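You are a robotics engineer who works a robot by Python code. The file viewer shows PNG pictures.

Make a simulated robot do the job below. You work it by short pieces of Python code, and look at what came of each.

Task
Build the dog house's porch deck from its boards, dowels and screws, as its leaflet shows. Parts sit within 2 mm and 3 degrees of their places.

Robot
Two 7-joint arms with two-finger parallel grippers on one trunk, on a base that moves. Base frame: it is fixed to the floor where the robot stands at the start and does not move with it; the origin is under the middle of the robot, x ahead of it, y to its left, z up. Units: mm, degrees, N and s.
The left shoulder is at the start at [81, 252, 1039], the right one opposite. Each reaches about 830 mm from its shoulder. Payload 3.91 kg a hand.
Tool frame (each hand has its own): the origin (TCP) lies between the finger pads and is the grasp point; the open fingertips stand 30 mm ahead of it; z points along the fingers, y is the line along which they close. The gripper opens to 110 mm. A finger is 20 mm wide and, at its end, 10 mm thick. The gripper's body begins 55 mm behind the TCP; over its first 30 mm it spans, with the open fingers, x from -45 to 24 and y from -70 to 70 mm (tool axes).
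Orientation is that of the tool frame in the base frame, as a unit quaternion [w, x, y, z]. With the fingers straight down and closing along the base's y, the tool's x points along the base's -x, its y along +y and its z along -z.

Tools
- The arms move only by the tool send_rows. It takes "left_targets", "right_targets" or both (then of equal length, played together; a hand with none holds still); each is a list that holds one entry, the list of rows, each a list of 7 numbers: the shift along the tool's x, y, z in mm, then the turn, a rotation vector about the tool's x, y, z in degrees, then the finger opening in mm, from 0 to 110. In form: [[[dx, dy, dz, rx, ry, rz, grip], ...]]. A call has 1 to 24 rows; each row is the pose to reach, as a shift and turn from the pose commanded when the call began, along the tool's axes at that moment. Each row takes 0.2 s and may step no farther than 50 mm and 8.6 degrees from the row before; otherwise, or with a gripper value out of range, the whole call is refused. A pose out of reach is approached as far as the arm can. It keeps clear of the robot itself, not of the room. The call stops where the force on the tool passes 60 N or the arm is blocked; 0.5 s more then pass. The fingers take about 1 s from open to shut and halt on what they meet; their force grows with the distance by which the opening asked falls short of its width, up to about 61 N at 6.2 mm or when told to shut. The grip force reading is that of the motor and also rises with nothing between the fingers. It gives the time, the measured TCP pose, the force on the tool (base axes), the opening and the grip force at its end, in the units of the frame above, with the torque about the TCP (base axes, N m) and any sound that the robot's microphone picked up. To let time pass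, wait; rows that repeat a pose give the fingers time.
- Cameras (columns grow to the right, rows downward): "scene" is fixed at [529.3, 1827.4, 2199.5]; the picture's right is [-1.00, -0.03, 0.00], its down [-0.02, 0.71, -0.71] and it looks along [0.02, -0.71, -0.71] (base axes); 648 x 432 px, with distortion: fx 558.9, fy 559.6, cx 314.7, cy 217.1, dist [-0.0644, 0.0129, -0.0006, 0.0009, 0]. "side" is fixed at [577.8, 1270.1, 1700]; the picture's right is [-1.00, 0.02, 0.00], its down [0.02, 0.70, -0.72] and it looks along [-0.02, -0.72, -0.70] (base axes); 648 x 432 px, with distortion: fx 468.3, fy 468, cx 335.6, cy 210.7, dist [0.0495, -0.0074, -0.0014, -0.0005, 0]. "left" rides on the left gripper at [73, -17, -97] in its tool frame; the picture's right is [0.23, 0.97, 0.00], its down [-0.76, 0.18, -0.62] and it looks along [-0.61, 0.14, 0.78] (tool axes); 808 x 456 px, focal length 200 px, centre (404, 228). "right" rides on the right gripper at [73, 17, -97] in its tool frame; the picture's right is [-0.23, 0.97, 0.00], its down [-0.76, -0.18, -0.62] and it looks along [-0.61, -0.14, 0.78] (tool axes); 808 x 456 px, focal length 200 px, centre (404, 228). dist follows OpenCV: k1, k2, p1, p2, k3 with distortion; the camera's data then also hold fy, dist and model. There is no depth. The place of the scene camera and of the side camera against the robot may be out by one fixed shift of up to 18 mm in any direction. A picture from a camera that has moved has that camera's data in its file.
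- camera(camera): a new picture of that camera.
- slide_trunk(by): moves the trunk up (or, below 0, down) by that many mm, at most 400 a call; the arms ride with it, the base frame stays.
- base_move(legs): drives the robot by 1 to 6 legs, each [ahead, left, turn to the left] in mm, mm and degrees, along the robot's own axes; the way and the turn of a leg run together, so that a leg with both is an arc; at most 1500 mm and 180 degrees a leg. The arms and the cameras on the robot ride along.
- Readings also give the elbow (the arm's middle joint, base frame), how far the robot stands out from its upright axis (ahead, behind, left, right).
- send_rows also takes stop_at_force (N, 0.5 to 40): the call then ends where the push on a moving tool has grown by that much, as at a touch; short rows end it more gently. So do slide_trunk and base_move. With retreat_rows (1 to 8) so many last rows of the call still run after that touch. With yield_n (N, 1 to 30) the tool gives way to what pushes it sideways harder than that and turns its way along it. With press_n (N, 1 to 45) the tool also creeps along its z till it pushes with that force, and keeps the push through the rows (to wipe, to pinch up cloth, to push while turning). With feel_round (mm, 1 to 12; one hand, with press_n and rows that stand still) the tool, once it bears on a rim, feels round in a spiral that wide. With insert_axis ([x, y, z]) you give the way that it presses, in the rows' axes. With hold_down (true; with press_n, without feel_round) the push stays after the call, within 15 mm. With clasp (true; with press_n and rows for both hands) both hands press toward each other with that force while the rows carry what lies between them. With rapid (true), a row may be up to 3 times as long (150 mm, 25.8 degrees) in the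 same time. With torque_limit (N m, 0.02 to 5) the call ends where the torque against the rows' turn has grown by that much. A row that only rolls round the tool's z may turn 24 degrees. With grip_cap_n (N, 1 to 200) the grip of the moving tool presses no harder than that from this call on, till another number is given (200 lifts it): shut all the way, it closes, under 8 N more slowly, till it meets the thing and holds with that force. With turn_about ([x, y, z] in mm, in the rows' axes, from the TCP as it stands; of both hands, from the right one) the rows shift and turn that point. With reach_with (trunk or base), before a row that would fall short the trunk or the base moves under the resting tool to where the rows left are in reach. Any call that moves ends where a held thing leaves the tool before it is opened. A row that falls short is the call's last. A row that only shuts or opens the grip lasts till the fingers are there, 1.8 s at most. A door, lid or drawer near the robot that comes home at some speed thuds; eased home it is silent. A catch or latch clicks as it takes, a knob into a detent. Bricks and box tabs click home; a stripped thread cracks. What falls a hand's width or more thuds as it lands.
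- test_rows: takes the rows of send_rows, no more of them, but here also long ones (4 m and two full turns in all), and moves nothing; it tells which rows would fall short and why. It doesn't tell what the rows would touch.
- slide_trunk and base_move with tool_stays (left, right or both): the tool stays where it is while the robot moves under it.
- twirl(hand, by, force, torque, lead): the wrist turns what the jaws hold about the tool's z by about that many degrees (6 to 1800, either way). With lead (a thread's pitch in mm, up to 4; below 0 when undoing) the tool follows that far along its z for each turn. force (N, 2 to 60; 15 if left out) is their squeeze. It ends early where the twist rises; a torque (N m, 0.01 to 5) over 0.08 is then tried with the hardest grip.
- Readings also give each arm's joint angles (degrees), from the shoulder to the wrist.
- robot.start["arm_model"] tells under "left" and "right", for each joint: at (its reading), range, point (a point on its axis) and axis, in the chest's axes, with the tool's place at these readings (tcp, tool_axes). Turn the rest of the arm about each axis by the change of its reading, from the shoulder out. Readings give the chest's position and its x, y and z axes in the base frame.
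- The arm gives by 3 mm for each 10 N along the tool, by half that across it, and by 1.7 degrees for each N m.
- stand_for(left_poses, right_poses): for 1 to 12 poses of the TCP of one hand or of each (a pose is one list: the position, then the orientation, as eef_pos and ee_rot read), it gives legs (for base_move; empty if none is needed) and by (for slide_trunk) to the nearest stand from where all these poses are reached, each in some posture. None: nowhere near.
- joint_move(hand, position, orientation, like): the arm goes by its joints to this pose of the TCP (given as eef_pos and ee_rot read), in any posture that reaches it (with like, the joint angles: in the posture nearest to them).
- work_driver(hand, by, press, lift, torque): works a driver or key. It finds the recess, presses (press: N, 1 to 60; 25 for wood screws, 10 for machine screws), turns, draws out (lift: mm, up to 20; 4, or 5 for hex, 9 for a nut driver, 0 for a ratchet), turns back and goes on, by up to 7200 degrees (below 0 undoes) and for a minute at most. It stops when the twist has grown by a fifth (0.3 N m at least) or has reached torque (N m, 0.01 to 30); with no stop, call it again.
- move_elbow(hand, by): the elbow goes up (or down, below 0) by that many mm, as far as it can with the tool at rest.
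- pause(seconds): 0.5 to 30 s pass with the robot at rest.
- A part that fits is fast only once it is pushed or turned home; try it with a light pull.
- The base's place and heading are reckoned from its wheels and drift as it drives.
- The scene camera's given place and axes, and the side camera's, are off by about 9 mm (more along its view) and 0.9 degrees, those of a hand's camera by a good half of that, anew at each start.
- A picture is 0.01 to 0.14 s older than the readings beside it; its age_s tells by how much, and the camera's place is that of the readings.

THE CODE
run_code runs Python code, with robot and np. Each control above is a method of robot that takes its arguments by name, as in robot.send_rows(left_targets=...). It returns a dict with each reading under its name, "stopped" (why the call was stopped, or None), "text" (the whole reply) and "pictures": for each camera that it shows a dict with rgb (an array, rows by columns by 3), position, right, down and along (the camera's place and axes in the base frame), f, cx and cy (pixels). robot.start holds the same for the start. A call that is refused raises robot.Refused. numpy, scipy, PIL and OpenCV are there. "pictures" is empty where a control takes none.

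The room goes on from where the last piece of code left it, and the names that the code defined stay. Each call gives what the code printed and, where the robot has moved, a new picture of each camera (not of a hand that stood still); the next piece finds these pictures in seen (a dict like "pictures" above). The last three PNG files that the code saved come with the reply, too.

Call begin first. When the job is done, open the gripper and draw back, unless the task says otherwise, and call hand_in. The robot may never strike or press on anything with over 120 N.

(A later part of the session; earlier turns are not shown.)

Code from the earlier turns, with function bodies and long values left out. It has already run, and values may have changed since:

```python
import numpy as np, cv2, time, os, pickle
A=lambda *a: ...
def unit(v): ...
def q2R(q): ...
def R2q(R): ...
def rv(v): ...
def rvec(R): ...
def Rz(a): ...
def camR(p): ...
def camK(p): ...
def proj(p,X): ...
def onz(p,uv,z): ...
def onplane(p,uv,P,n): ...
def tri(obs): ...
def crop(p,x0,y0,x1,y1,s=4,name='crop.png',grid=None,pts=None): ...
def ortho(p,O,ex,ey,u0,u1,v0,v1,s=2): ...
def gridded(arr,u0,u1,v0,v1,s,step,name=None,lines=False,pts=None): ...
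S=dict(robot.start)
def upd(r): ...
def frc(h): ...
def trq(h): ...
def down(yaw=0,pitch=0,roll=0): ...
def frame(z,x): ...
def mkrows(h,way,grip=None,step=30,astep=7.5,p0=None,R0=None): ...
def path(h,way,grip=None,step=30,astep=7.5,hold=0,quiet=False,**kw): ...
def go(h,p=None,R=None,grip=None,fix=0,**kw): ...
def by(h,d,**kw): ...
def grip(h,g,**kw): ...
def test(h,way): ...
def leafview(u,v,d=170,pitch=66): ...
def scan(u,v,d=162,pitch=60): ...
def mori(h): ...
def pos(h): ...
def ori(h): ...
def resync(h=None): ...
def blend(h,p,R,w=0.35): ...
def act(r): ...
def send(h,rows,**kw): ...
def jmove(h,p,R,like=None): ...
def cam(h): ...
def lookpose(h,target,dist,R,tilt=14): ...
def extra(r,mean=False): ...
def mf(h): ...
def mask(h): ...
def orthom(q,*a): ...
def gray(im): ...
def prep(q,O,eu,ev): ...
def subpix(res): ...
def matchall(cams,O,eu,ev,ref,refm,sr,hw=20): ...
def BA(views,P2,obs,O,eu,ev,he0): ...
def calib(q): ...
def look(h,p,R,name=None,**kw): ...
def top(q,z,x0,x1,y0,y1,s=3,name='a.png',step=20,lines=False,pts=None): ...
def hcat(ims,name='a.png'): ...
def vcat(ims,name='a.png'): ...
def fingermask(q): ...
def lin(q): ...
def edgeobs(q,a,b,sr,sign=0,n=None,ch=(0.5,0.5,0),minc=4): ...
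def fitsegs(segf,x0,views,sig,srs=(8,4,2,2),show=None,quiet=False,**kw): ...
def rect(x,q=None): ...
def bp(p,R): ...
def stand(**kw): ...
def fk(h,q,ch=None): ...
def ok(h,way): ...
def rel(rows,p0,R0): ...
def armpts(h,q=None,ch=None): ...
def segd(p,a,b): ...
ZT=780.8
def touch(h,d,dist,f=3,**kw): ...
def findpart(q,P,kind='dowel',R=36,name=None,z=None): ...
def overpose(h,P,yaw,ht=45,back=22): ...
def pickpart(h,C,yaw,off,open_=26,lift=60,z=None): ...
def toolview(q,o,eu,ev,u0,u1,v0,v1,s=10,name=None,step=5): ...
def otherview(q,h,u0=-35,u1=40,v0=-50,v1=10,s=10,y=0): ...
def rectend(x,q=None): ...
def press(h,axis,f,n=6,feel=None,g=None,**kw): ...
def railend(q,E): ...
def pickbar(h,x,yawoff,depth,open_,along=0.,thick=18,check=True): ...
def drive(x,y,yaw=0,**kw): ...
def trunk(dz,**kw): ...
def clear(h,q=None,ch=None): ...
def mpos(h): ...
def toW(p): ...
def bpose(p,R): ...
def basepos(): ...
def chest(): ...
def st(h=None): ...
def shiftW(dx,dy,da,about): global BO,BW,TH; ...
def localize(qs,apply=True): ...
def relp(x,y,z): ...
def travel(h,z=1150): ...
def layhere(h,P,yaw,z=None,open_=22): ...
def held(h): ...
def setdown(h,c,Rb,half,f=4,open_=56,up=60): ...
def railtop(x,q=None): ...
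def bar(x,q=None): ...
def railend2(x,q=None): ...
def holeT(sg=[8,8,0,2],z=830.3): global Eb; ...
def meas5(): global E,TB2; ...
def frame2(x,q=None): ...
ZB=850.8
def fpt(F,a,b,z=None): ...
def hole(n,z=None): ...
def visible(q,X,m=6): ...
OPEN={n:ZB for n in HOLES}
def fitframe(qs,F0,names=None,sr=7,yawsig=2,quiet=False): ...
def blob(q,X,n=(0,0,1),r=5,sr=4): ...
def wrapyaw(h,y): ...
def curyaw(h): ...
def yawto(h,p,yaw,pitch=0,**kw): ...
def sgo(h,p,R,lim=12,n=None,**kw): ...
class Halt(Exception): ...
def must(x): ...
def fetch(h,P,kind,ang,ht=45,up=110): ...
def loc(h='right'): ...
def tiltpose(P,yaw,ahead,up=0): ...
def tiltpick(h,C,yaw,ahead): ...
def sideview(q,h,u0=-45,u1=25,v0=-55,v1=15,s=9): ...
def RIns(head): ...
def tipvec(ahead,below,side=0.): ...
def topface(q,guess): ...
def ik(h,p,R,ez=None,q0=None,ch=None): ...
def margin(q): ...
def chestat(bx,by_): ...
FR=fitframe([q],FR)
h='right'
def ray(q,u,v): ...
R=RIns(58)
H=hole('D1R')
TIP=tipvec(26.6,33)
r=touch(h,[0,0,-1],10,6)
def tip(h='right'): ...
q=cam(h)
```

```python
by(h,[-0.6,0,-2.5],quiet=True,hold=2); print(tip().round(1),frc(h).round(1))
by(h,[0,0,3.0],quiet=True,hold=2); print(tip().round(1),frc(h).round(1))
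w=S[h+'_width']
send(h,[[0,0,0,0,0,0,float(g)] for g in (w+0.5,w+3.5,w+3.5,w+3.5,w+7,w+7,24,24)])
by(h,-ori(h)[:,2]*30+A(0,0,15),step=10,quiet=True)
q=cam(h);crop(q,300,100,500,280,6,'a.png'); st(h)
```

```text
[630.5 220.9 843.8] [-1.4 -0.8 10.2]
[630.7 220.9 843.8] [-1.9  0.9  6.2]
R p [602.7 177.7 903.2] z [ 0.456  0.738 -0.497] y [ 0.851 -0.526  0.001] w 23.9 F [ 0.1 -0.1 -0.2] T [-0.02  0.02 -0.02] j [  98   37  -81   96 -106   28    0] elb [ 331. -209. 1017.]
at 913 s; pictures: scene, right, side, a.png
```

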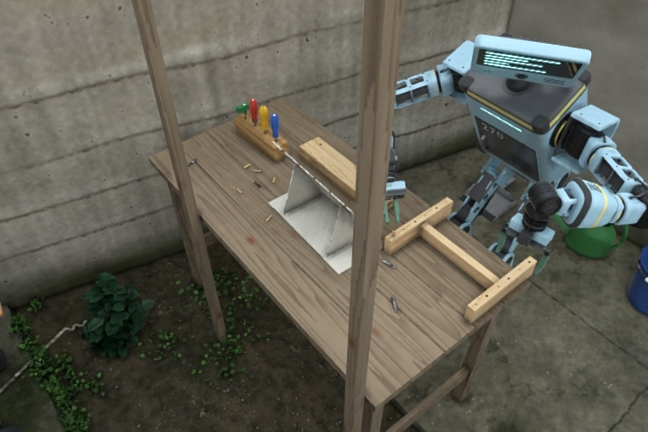

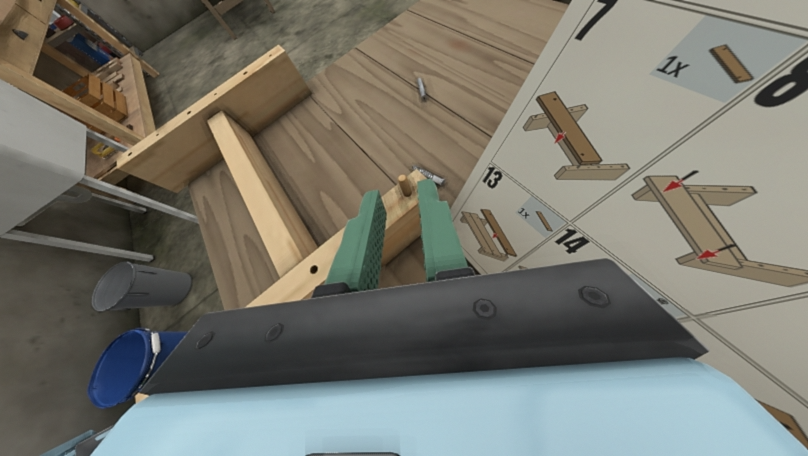

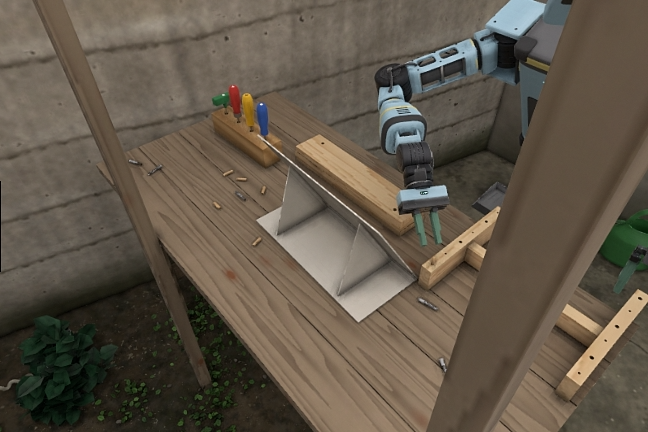

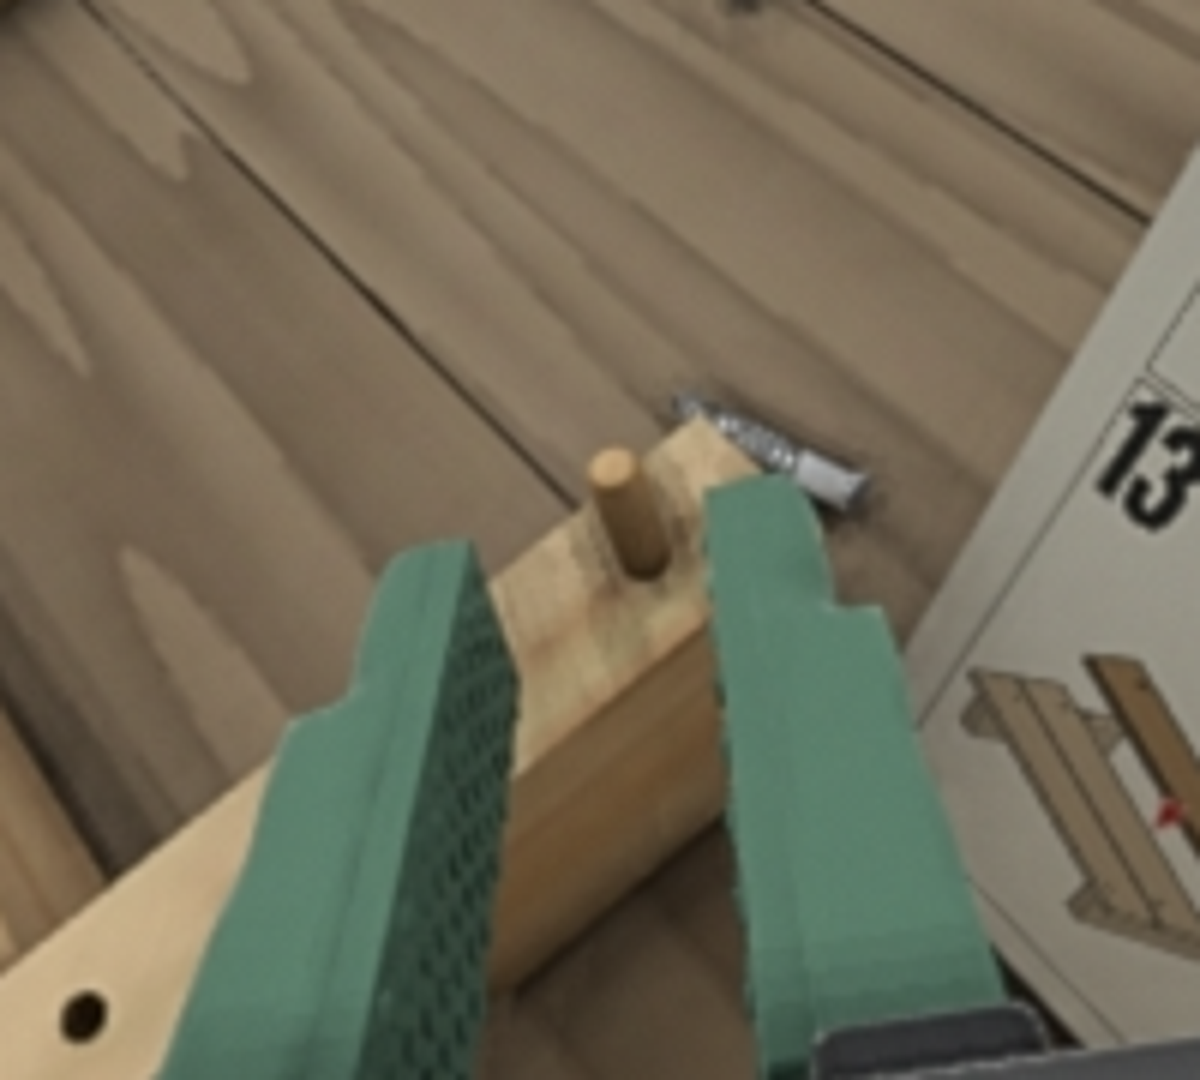

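```python
Hc=A(630.2,221.2,ZB)
must(sgo(h,[610,190,940],down(-122,-35),grip=0))
must(sgo(h,[Hc[0],Hc[1],ZB+30+45],down(-122,0),fix=2))
q=cam(h); crop(q,300,100,500,280,5,'a.png'); st(h); print(clear(h))
go(h,[Hc[0],Hc[1],ZB+29.5+28],down(-122,0),fix=2,step=8,quiet=True)
touch(h,[0,0,-1],10,4); print('protrusion',pos(h)[2]-29.5-ZB)
```

```text
R p [630.1 220.5 926.1] z [ 0.001  0.002 -1.   ] y [ 0.848 -0.53  -0.   ] w 0.2 F [0.3 0.2 0.2] T [-0.01 -0.02 -0.01] j [120  -5 -91  39 -88  90 -14] elb [ 389.   26. 1116.]
{'wall': 609, 'leaf': 61, 'drv': 451, 'post': 426, 'tab': 189}
  touch: force [630.8 222.2 903.4] [-0.2  0.3  1. ]
protrusion 23.100000000000023
at 919 s; pictures: scene, right, side, a.png
```

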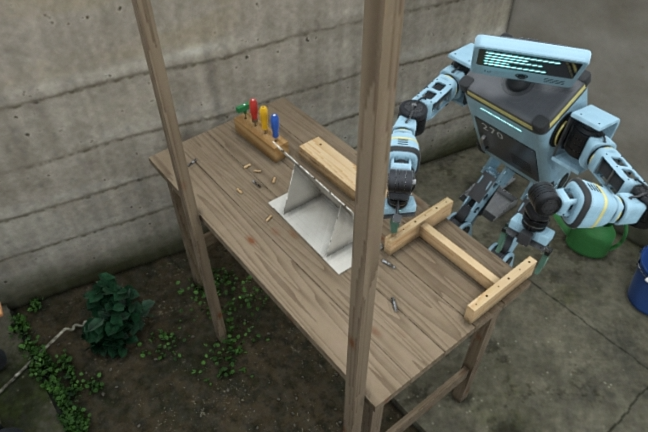

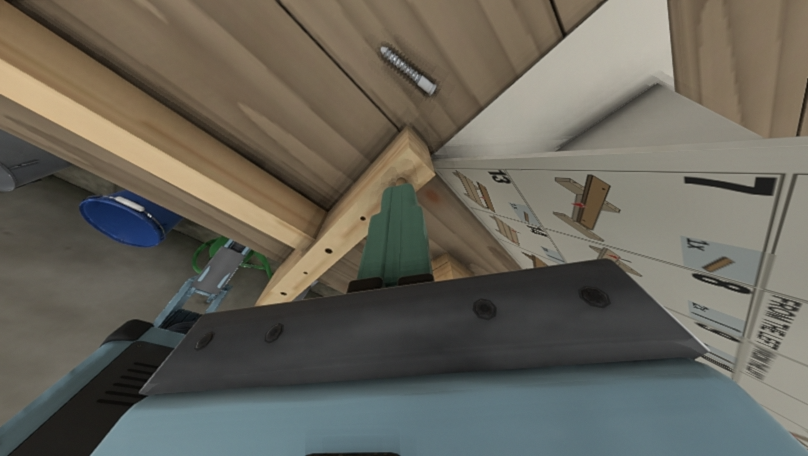

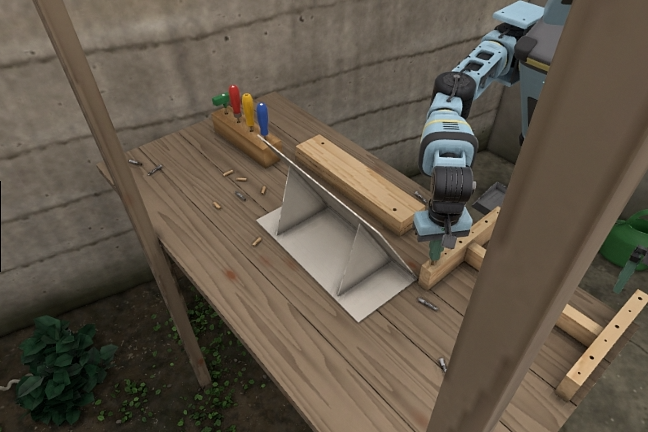

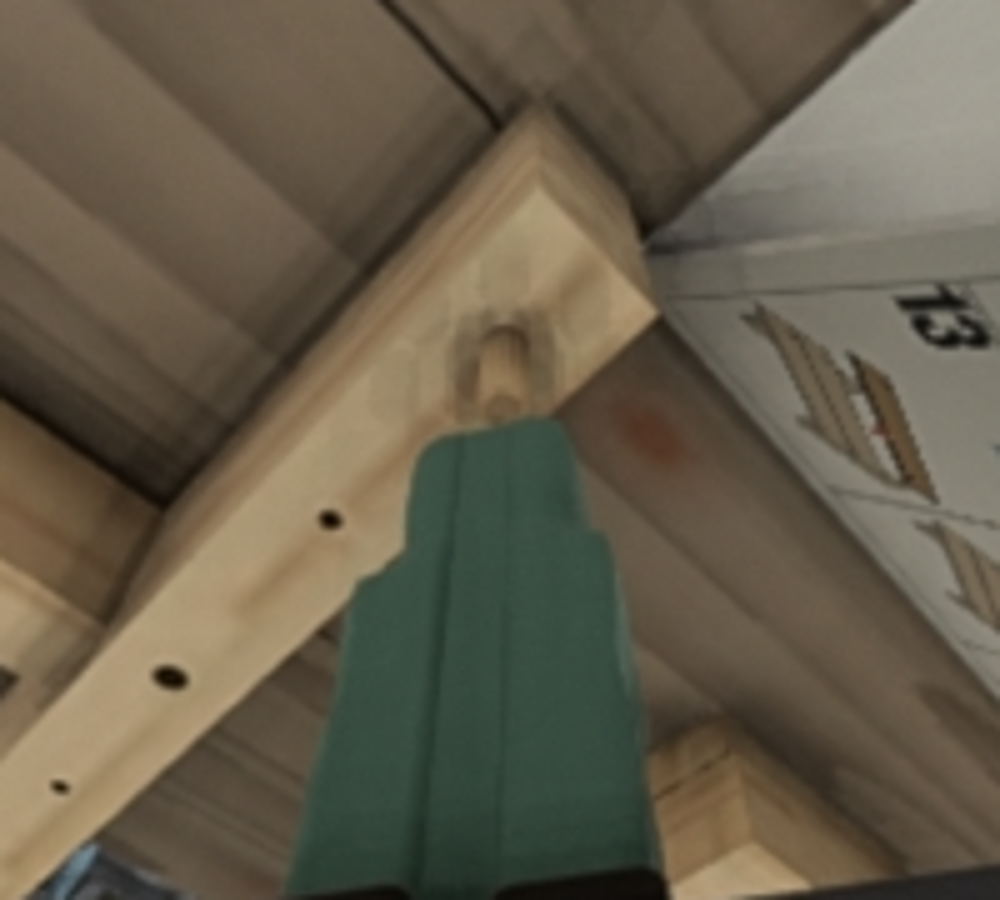

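```python
for f in (25,35,42,45):
    press(h,None,f,n=8); print(f,'protrusion',round(pos(h)[2]-29.5-ZB,1),pos(h).round(1))
press(h,None,1,n=6); resync(h); print('relaxed',round(pos(h)[2]-29.5-ZB,1))
by(h,[0,0,30],step=10,quiet=True)
q=cam(h); crop(q,300,100,500,280,5,'a.png')
```

```text
press:  | went [-1.3 -0.8  5.3] F [-0.7 -0.8 23.9] w 0.2
25 protrusion 17.8 [629.4 221.5 898.1]
  press:  | went [0.8 1.6 4. ] F [-2.4 -2.8 33.5] w 0.2
35 protrusion 13.8 [631.2 221.3 894.1]
  press:  | went [-0.4 -0.7  3.5] F [-1.8 -2.4 42.3] w 0.2
42 protrusion 10.3 [630.5 221.4 890.6]
  press:  | went [-0.6  0.1  0.9] F [-3.2 -4.  46.4] w 0.2
45 protrusion 9.4 [630.2 220.8 889.7]
  press:  | went [ 0.1  0.3 -0.5] F [0.1 1.1 1. ] w 0.2
relaxed 9.9
at 929 s; pictures: scene, right, side, a.png
```

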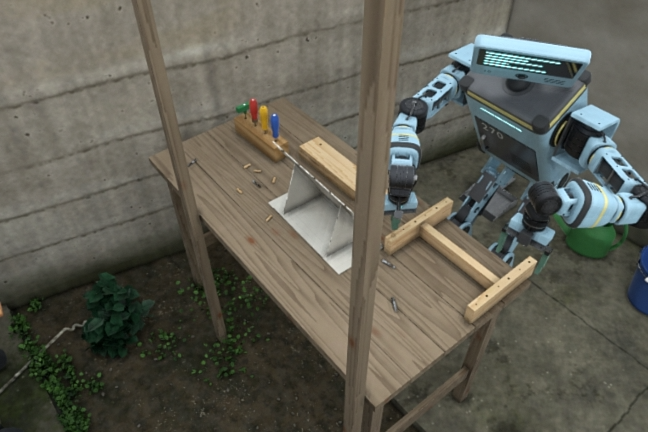

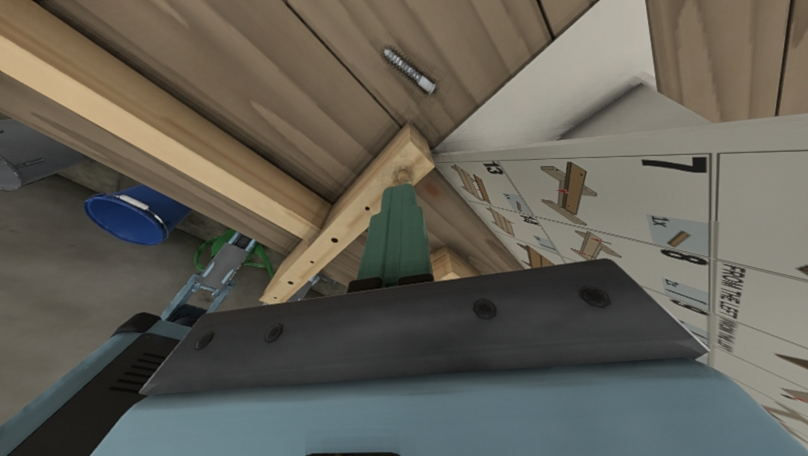

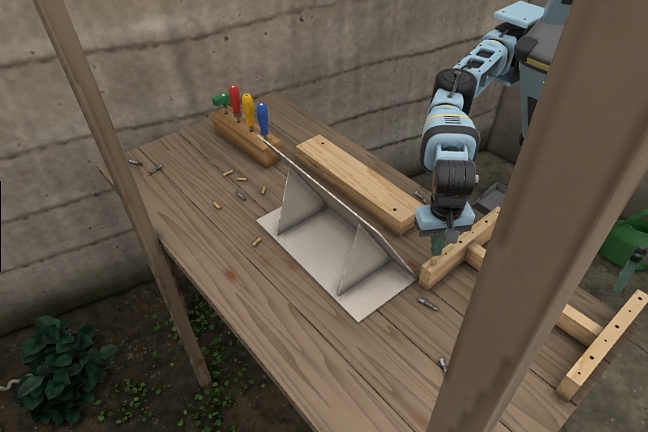

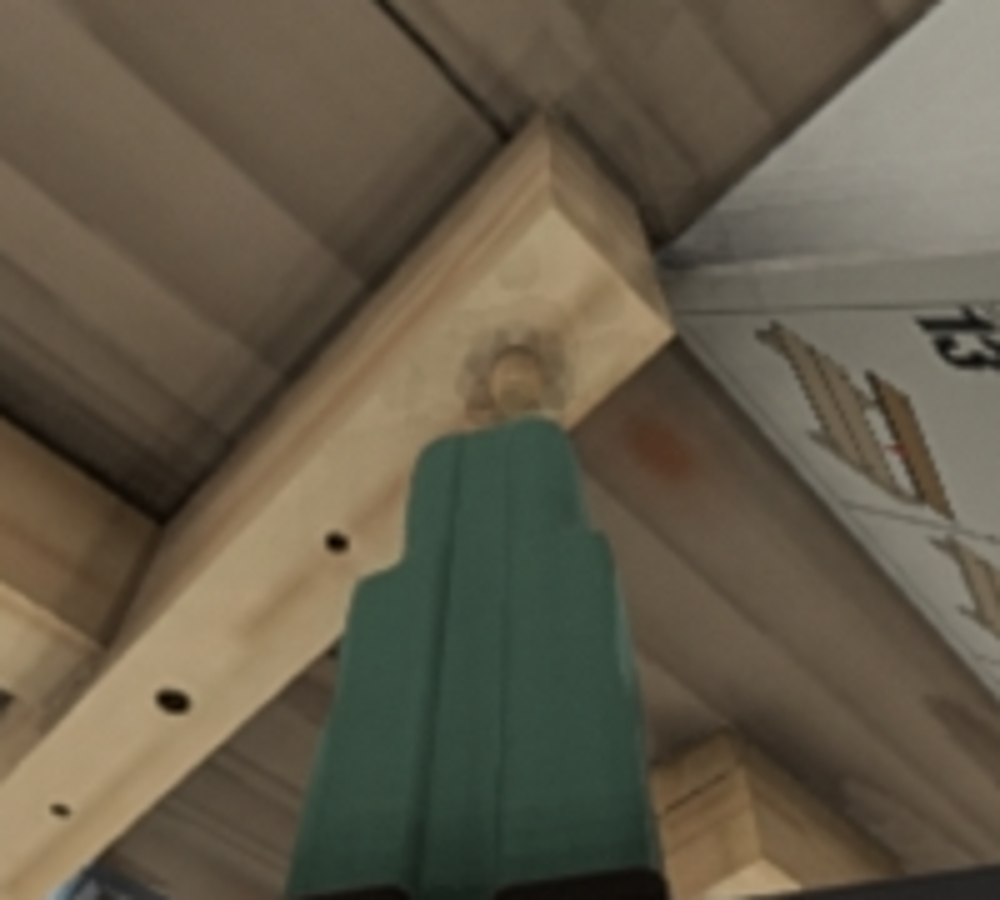

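```python
Rv=down(-122,0)
go(h,[Hc[0],Hc[1],ZB+29.5+13],Rv,fix=1,step=8,quiet=True)
for i in range(14):
    by(h,[0,0,-(3 if frc(h)[2]<35 else 1.3)],quiet=True,hold=2); print(round(mpos(h)[2]-29.5-ZB,1),round(pos(h)[2]-29.5-ZB,1),frc(h).round(1))
    if frc(h)[2]>52: break
press(h,None,1,n=6); resync(h); print('relaxed',round(pos(h)[2]-29.5-ZB,1))
by(h,[0,0,15],step=10,quiet=True)
go(h,[Hc[0]-32,Hc[1],ZB+29.5+20],Rv,step=15,quiet=True); by(h,[0,0,-15],quiet=True); touch(h,[0,0,-1],10,3); print('bearer top',round(pos(h)[2]-29.5-ZB,1))
by(h,[0,0,50],step=15,quiet=True)
```

```text
9.8 9.5 [-0.2  0.1  1.5]
9.7 9.7 [ 0.8 -0.7  8.8]
9.6 7.6 [-0.3 -1.7 12.3]
9.5 9.5 [-1.7 -2.2 16.2]
9.5 7.4 [-2.  -1.8 23. ]
9.4 9.4 [ 0.2 -0.5 26.6]
9.4 9.4 [-3.  -3.5 34.3]
9.3 7.3 [-1.2 -2.8 39.1]
9.3 9.3 [-0.1 -3.  38.9]
9.3 8.4 [-2.  -3.  40.2]
9.3 7.8 [-2.5 -1.7 43.3]
9.3 7.3 [-1.  -3.1 45.6]
9.3 9.3 [-0.6 -2.2 47.7]
9.3 8.4 [-2.3 -3.7 50.4]
  press:  | went [-1.1  0.2 -0.8] F [0.9 1.  1. ] w 0.2
relaxed 9.2
  touch: force [598.2 222.9 879.7] [-0.2  0.4  0.2]
bearer top -0.6
at 947 s; pictures: scene, right, side
```

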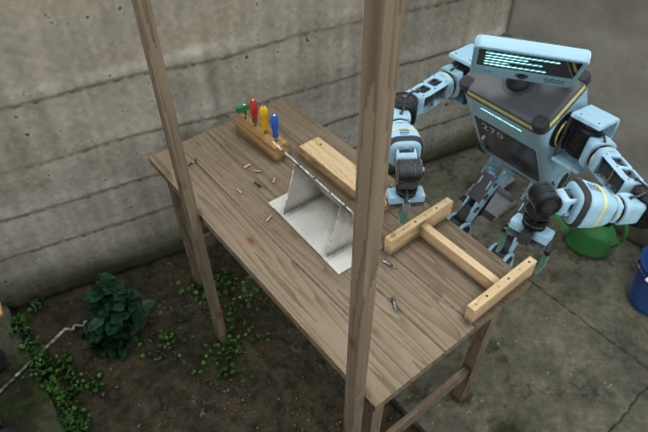

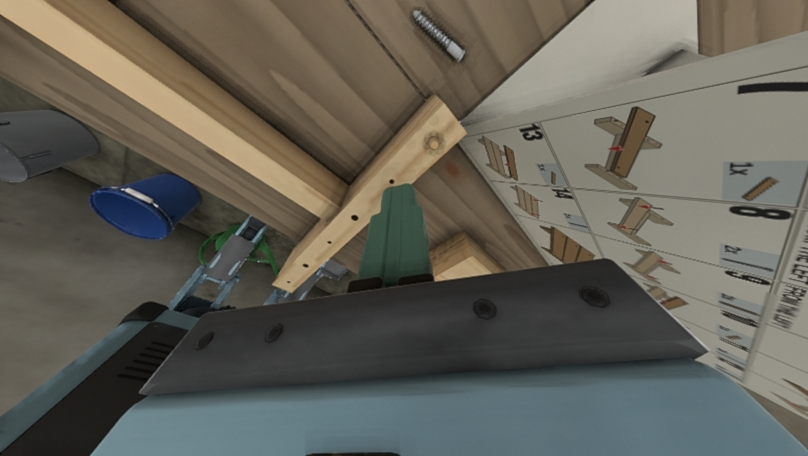

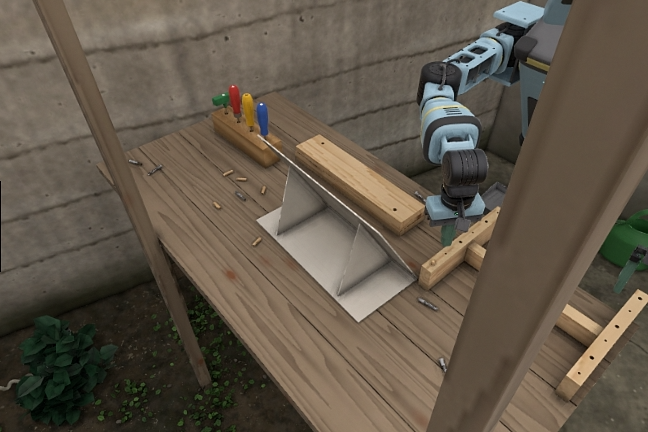

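```python
import time
OPEN.pop('D1R',None)
must(sgo(h,[560,180,1000],down(-75,0),grip=44))
must(sgo('left',[520,560,1060],down(40,0),grip=44))
must(sgo(h,[470,200,1040],down(-75,0)))
print(clear('left'),clear('right'))
drive(170,219); loc('right'); st(); print(clear('left'),clear('right'))
```

```text
{'wall': 1097, 'leaf': 388, 'drv': 915, 'post': 447, 'tab': 321} {'wall': 610, 'leaf': 244, 'drv': 379, 'post': 599, 'tab': 302}
  base [167.1 218.1   0.1] None
  localize n 34 shift [ 0.91 -0.72 -0.16 -1.11] med 0.08
L p [ 704.   558.9 1058.5] z [-0.004 -0.004 -1.   ] y [-0.639  0.769 -0.   ] w 43.6 F [ 0.7  0.2 -0.6] T [ 0.02  0.08 -0.01] j [ 132   53  -84   91  -82  106 -101] elb [ 454.  721. 1166.]
R p [ 651.4  198.7 1039.9] z [-0.007 -0.001 -1.   ] y [ 0.965  0.262 -0.007] w 44.2 F [-0.6  0.1  0.2] T [-0.01  0.03 -0.01] j [129  16 -82  93 -79 100 -26] elb [ 560.  -94. 1172.]
{'wall': 1146, 'leaf': 322, 'drv': 903, 'post': 264, 'tab': 285} {'wall': 658, 'leaf': 88, 'drv': 314, 'post': 450, 'tab': 289}
at 954 s; pictures: scene, right, left, side
```

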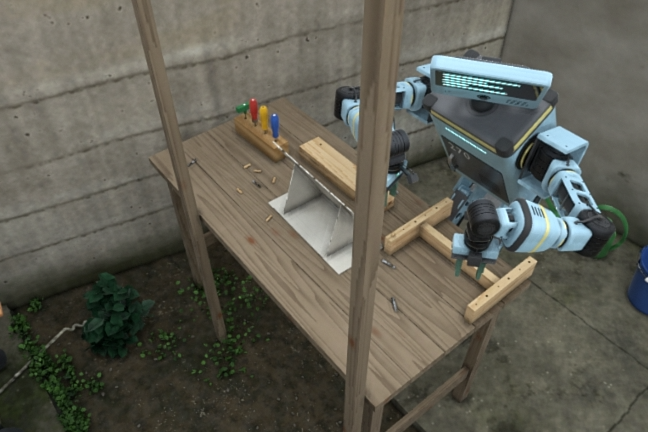

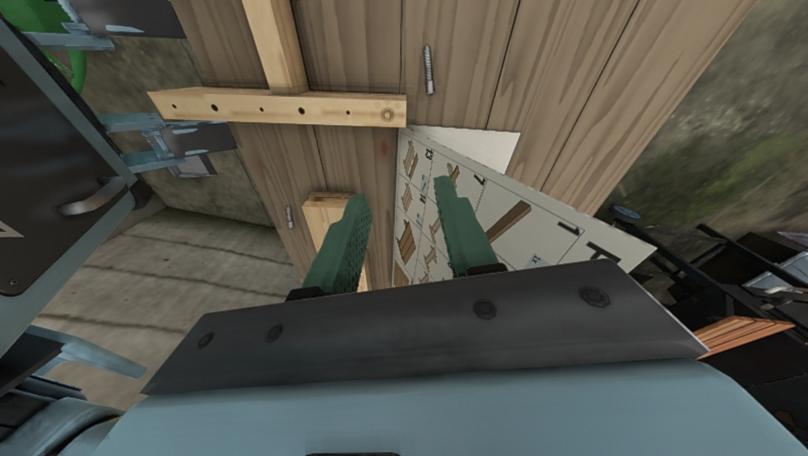

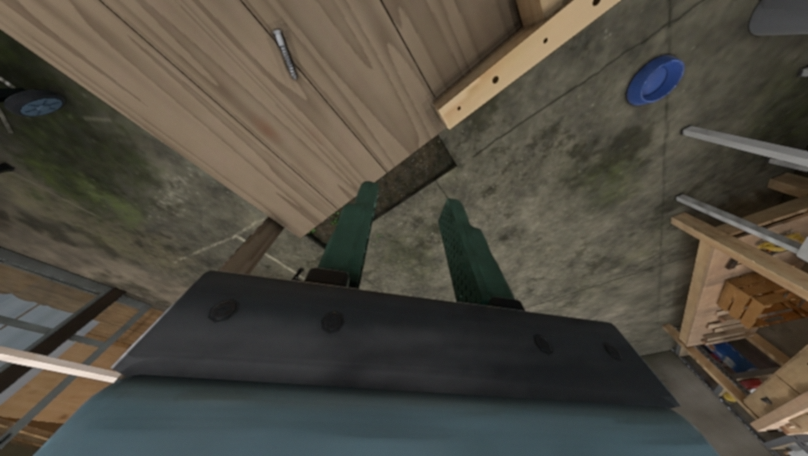

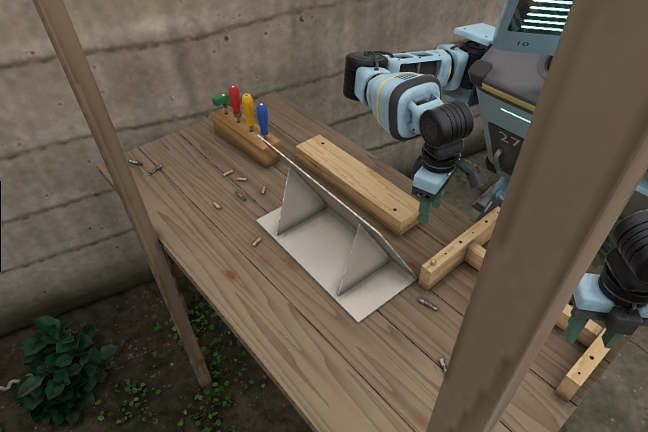

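```python
q=cam('right'); FR=fitframe([q],FR)
C,d,img1=findpart(q,(685,262),'screw',R=40)
a=np.degrees(np.arctan2(d[1],d[0])); print(a)
a=(a+75+90)%180-90-75
must(sgo('right',[C[0]-6,C[1]+10,1000],down(a,0),grip=30))
must(sgo('right',[C[0]-3,C[1]+10,ZT+30+75],down(a,0),fix=1)); print(clear('right'))
q=cam('right'); C,d,img2=findpart(q,C,'screw',R=40)
hcat([img1,img2],'a.png')
```

```text
frame [501.52 397.45   0.23] S1R(0.2,0.0) D2R(-0.0,-0.0) S2R(-0.2,0.0)
  screw at [681.9 263.6 784.8] dir -77.2 score 0.41
-77.15260979292022
{'wall': 656, 'leaf': 42, 'drv': 351, 'post': 388, 'tab': 149}
  screw at [683.1 261.9 784.8] dir -77.2 score 0.44
at 958 s; pictures: scene, right, side, a.png
```

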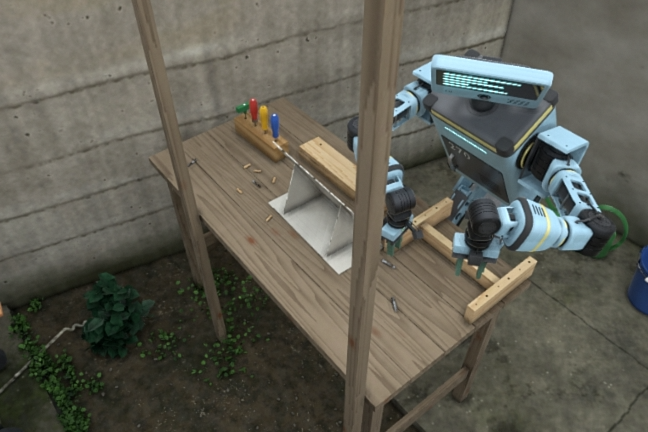

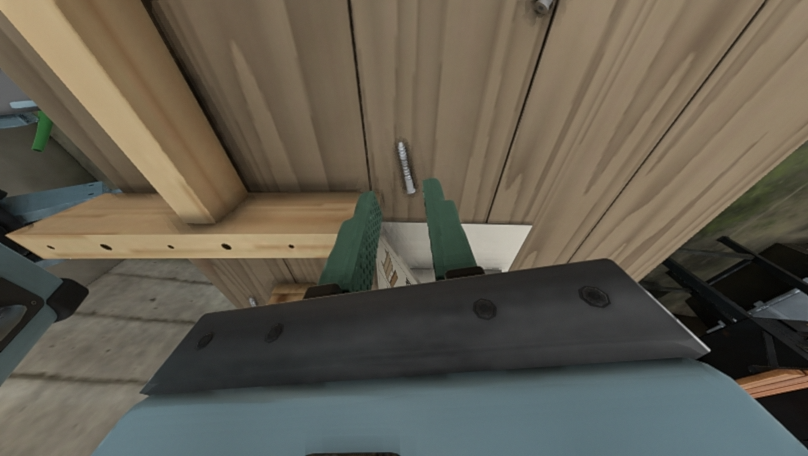

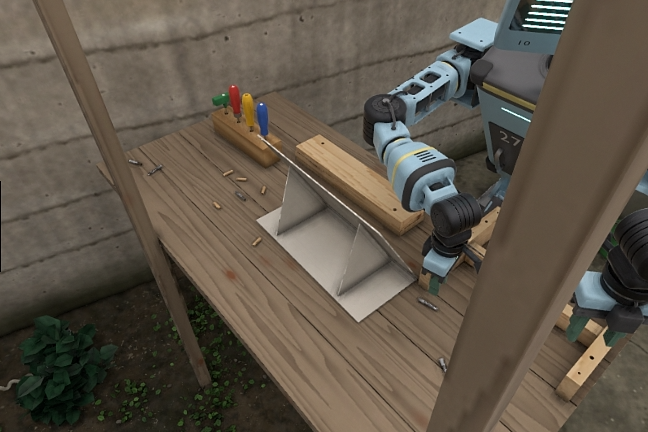

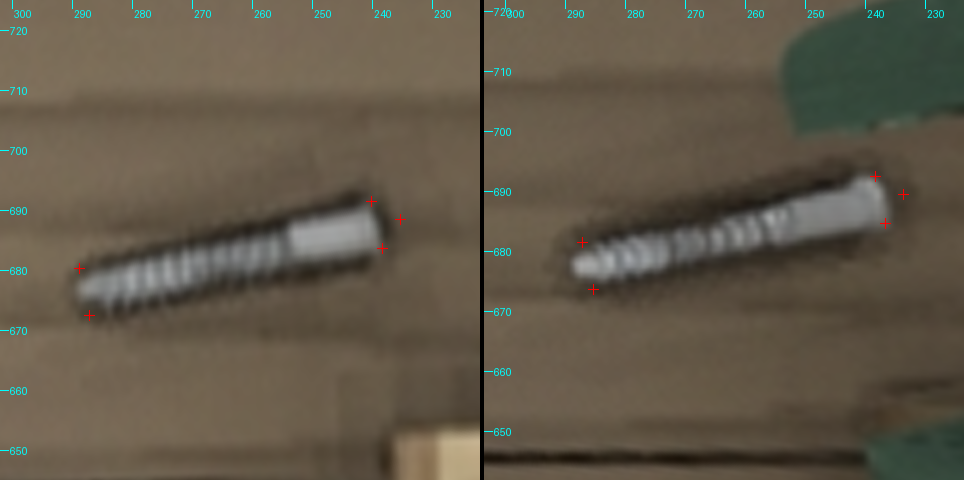

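```python
pickpart('right',C,-77.2,2,open_=24,lift=70); print(clear('right'))
q=cam('right'); uv=proj(q,A(769,372,785))[0]; print(uv)
must(sgo('right',[700,290,900],down(-90,0)))
q=cam('right'); uv=proj(q,A(769,372,785))[0]; print(uv)
must(sgo('right',[730,300,870],down(-118,-20))); print(clear('right'))
q=cam('right'); uv=proj(q,A(769,372,785))[0]; print(uv)
u,v=uv.astype(int); crop(q,u-40,max(0,v-50),u+40,v+30,12,'a.png')
```

```text
touch: force [683.9 258.  809.6] [0.1 0.2 0.4]
  width 5.2 gf 61.4 [ 0.3  0.7 -0.2]
  lifted width 5.2
{'wall': 656, 'leaf': 23, 'drv': 338, 'post': 388, 'tab': 142}
[547.43 -38.23]
[470.58  17.65]
  near [730. 301. 869.] {'leaf': 15}
{'wall': 656, 'leaf': 15, 'drv': 324, 'post': 332, 'tab': 121}
[390.5  100.98]
at 968 s; pictures: scene, right, side, a.png
```

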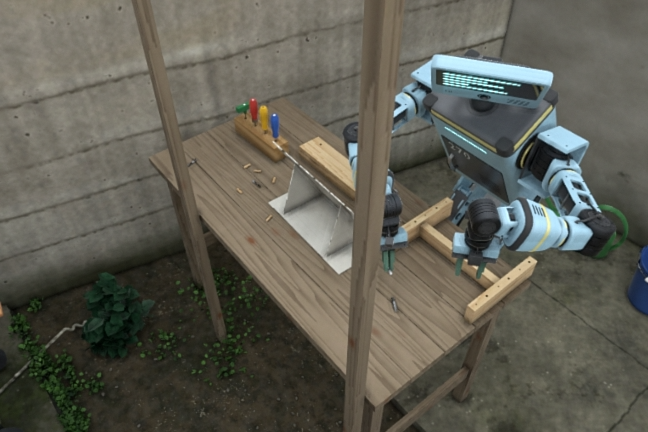

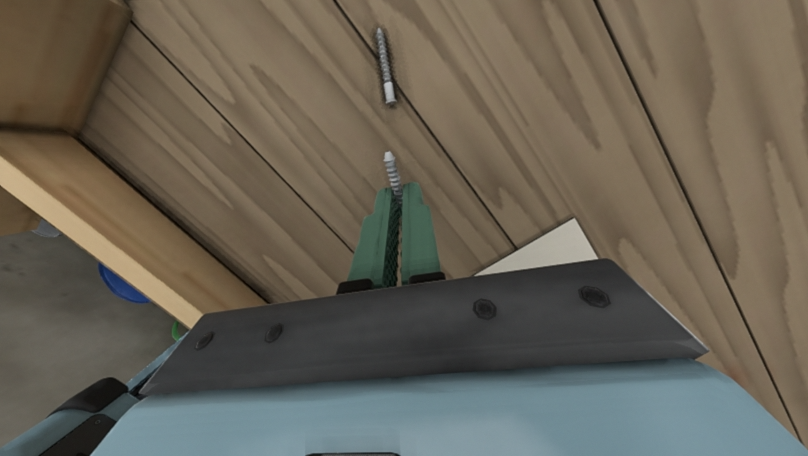

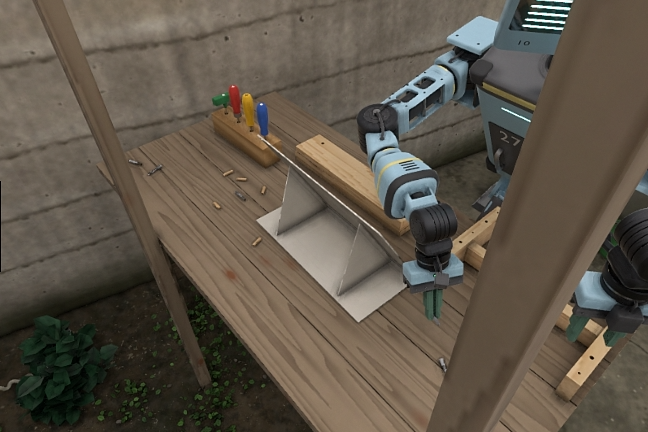

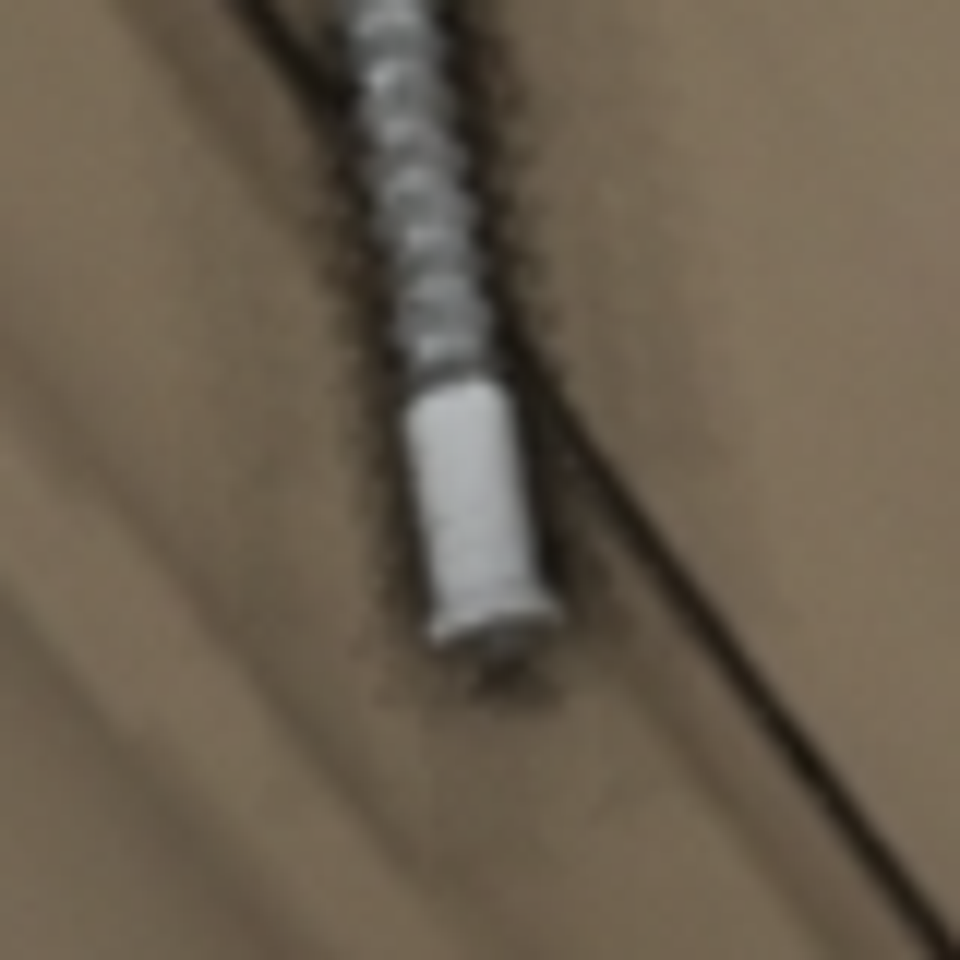

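```python
C2,d2,img=findpart(q,(781,394),'screw',R=40)
must(sgo('right',[690,300,920],down(-100,0)))
must(sgo('right',[620,240,1000],down(-100,0)))
must(sgo('right',[560,40,1020],down(-100,0)))
img2=fetch('left',C2,'screw',np.degrees(np.arctan2(d2[1],d2[0])),up=160)
hcat([img,img2],'a.png'); st()
```

```text
screw at [780.9 392.4 784.8] dir -120.6 score 0.36
  screw at [780.2 392.6 784.8] dir -120.0 score 0.35
  touch: force [774.7 385.5 809.8] [1.1 0.1 0.5]
  width 5.6 gf 60.8 [0.4 0.9 0.2]
  lifted width 5.6
L p [775.2 384.4 969. ] z [ 0.001  0.001 -1.   ] y [-0.866  0.5   -0.   ] w 5.6 F [-1.  -0.5  0.1] T [-0.01  0.01 -0.02] j [123  26 -87  74 -88  95 -72] elb [ 552.  592. 1131.]
R p [ 560.1   40.5 1019.6] z [-0.     0.001 -1.   ] y [ 0.984 -0.178 -0.001] w 5.2 F [ 0.7 -0.7 -0.2] T [-0.02  0.02  0.  ] j [126  47 -78 126 -76 100   1] elb [ 487. -251. 1147.]
at 988 s; pictures: scene, right, left, side, a.png
```

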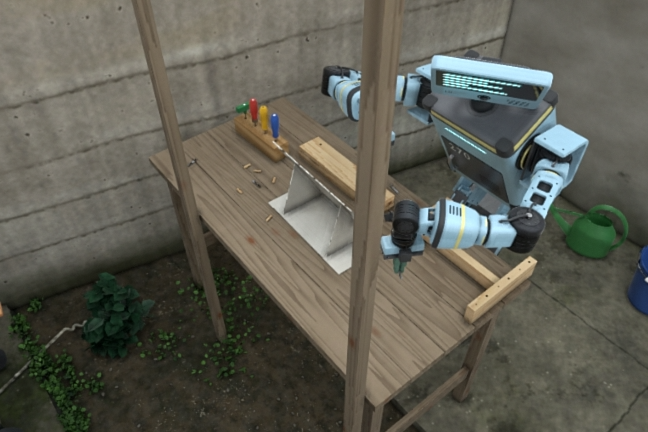

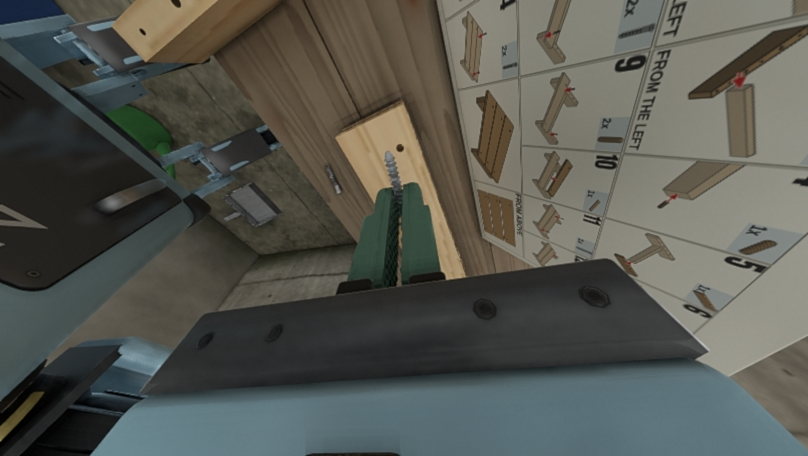

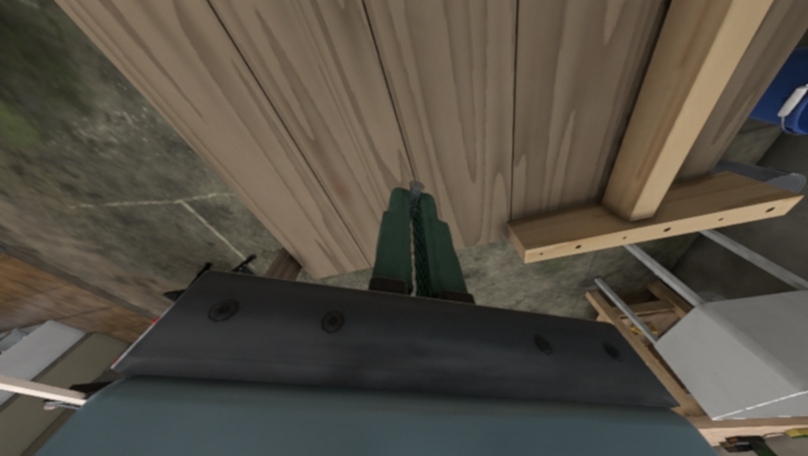

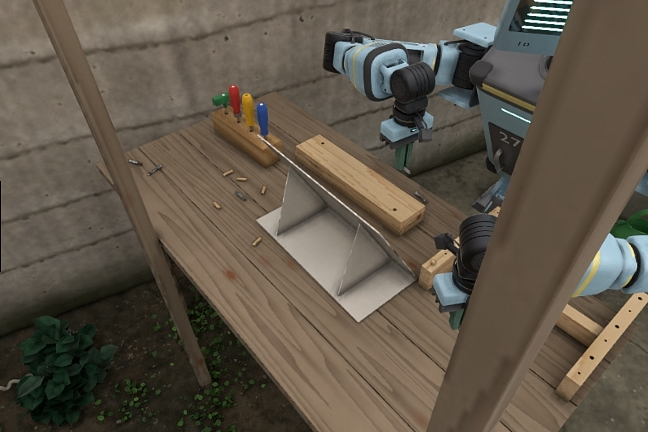

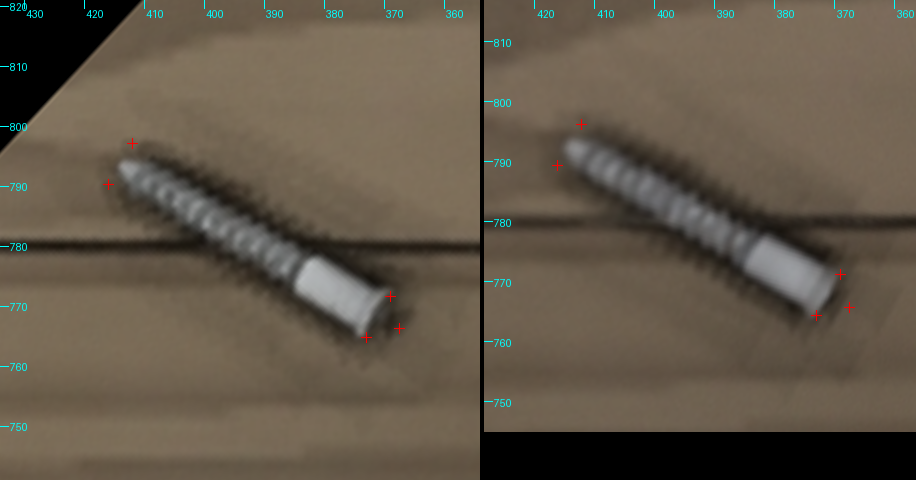

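```python
must(sgo('left',[640,440,1040],down(30,0)))
must(sgo('right',[560,-20,1020],down(-100,0)))
drive(60,-40); loc('right'); st()
must(sgo('left',[430,110,960],down(0,0)))
must(sgo('left',[422,92,880],down(0,0),fix=1))
layhere('left',(422,92),0)
q=cam('left'); C,d,img=findpart(q,(430,92),'screw',R=40); img.save('a.png')
```

```text
base [ 58.7 -28.6   0.3] None
  localize: too few 0
L p [ 530.8  194.3 1040.5] z [-0.004 -0.002 -1.   ] y [-0.503  0.864  0.001] w 5.6 F [-0.2  0.2 -0.2] T [-0.05 -0.04 -0.03] j [127  47 -80 108 -79 104 -87] elb [ 370.  445. 1149.]
R p [ 448.  -271.4 1020.3] z [ 0.  0. -1.] y [ 0.985 -0.171  0.   ] w 5.2 F [0.  0.  0.2] T [-0.05  0.   -0.03] j [125  57 -76 128 -76 102  -8] elb [ 328. -547. 1136.]
  touch: force [422.7  92.7 809.8] [-0.8 -0.   0.2]
  screw at [430.4  92.9 784.8] dir -178.2 score 0.4
at 1006 s; pictures: scene, right, left, side, a.png
```

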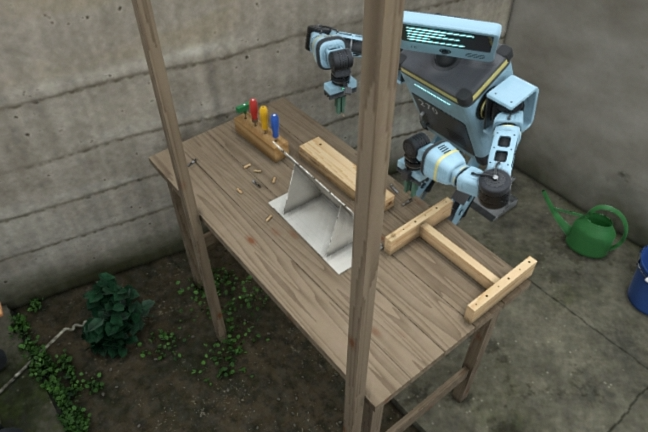

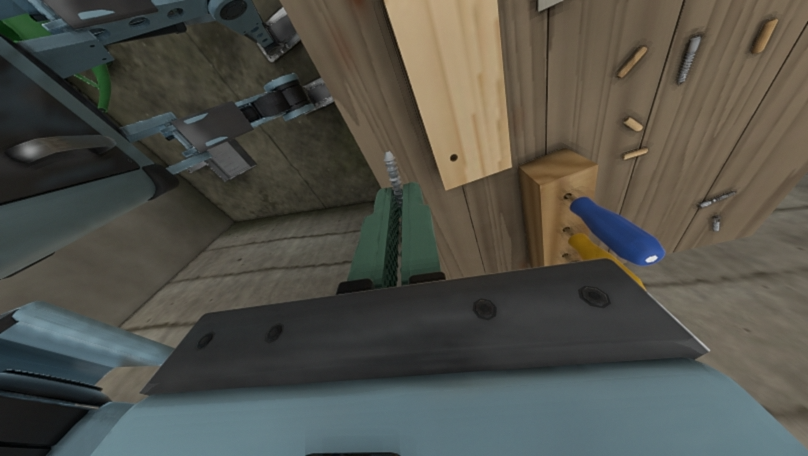

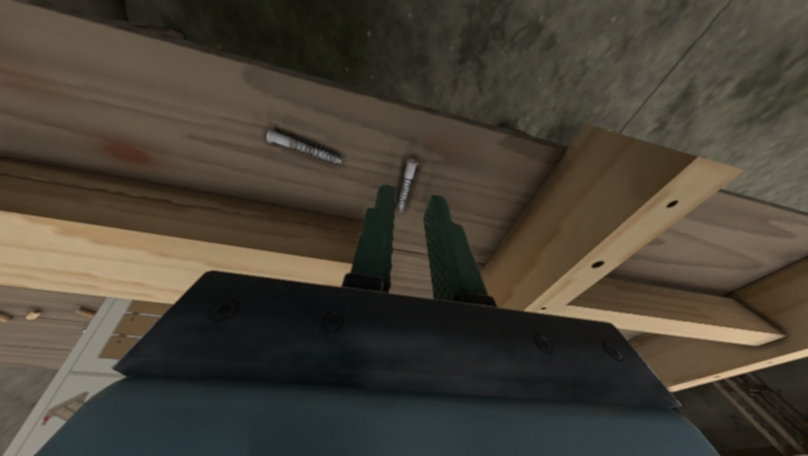

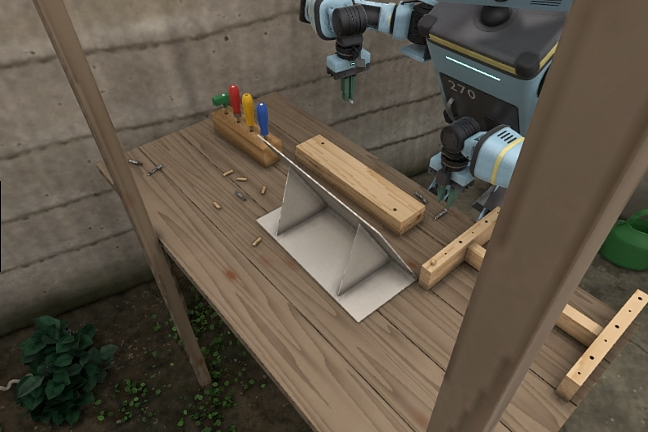

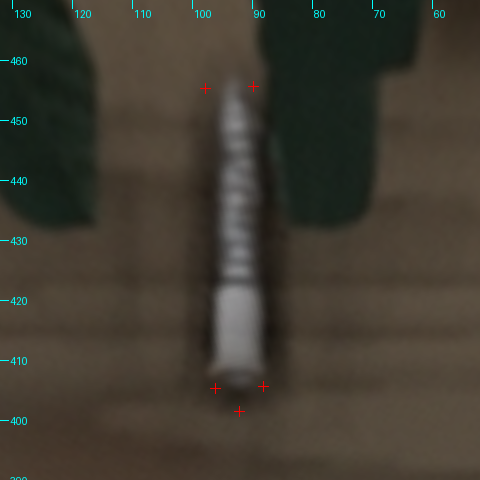

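```python
C,d,img=findpart(q,(417,12),'screw',R=40)
must(sgo('left',[422,80,920],down(0,0)))
img2=fetch('left',C,'screw',np.degrees(np.arctan2(d[1],d[0])),up=70)
must(sgo('left',[422,54,880],down(0,0),fix=1))
layhere('left',(422,54),0)
q=cam('left'); C,d,img3=findpart(q,(430,54),'screw',R=40)
must(sgo('left',[430,80,1000],down(0,0)))
must(sgo('left',[480,330,1080],down(30,10)))
hcat([img,img2,img3],'a.png')
```

```text
screw at [416.1   9.3 784.8] dir -97.9 score 0.41
  screw at [415.5  11.8 784.8] dir -99.7 score 0.36
  off by [-0.2 -0.1 -4.2] 0.4
  touch: force [412.9   2.6 809.6] [-0.1 -0.2 -0.8]
  width 5.4 gf 61.2 [0.3 0.1 0.2]
  lifted width 5.4
  touch: force [423.4  53.3 812.3] [ 1.8 -0.1  0.7]
  screw at [429.5  54.9 784.8] dir -179.5 score 0.34
at 1036 s; pictures: scene, left, side, a.png
```

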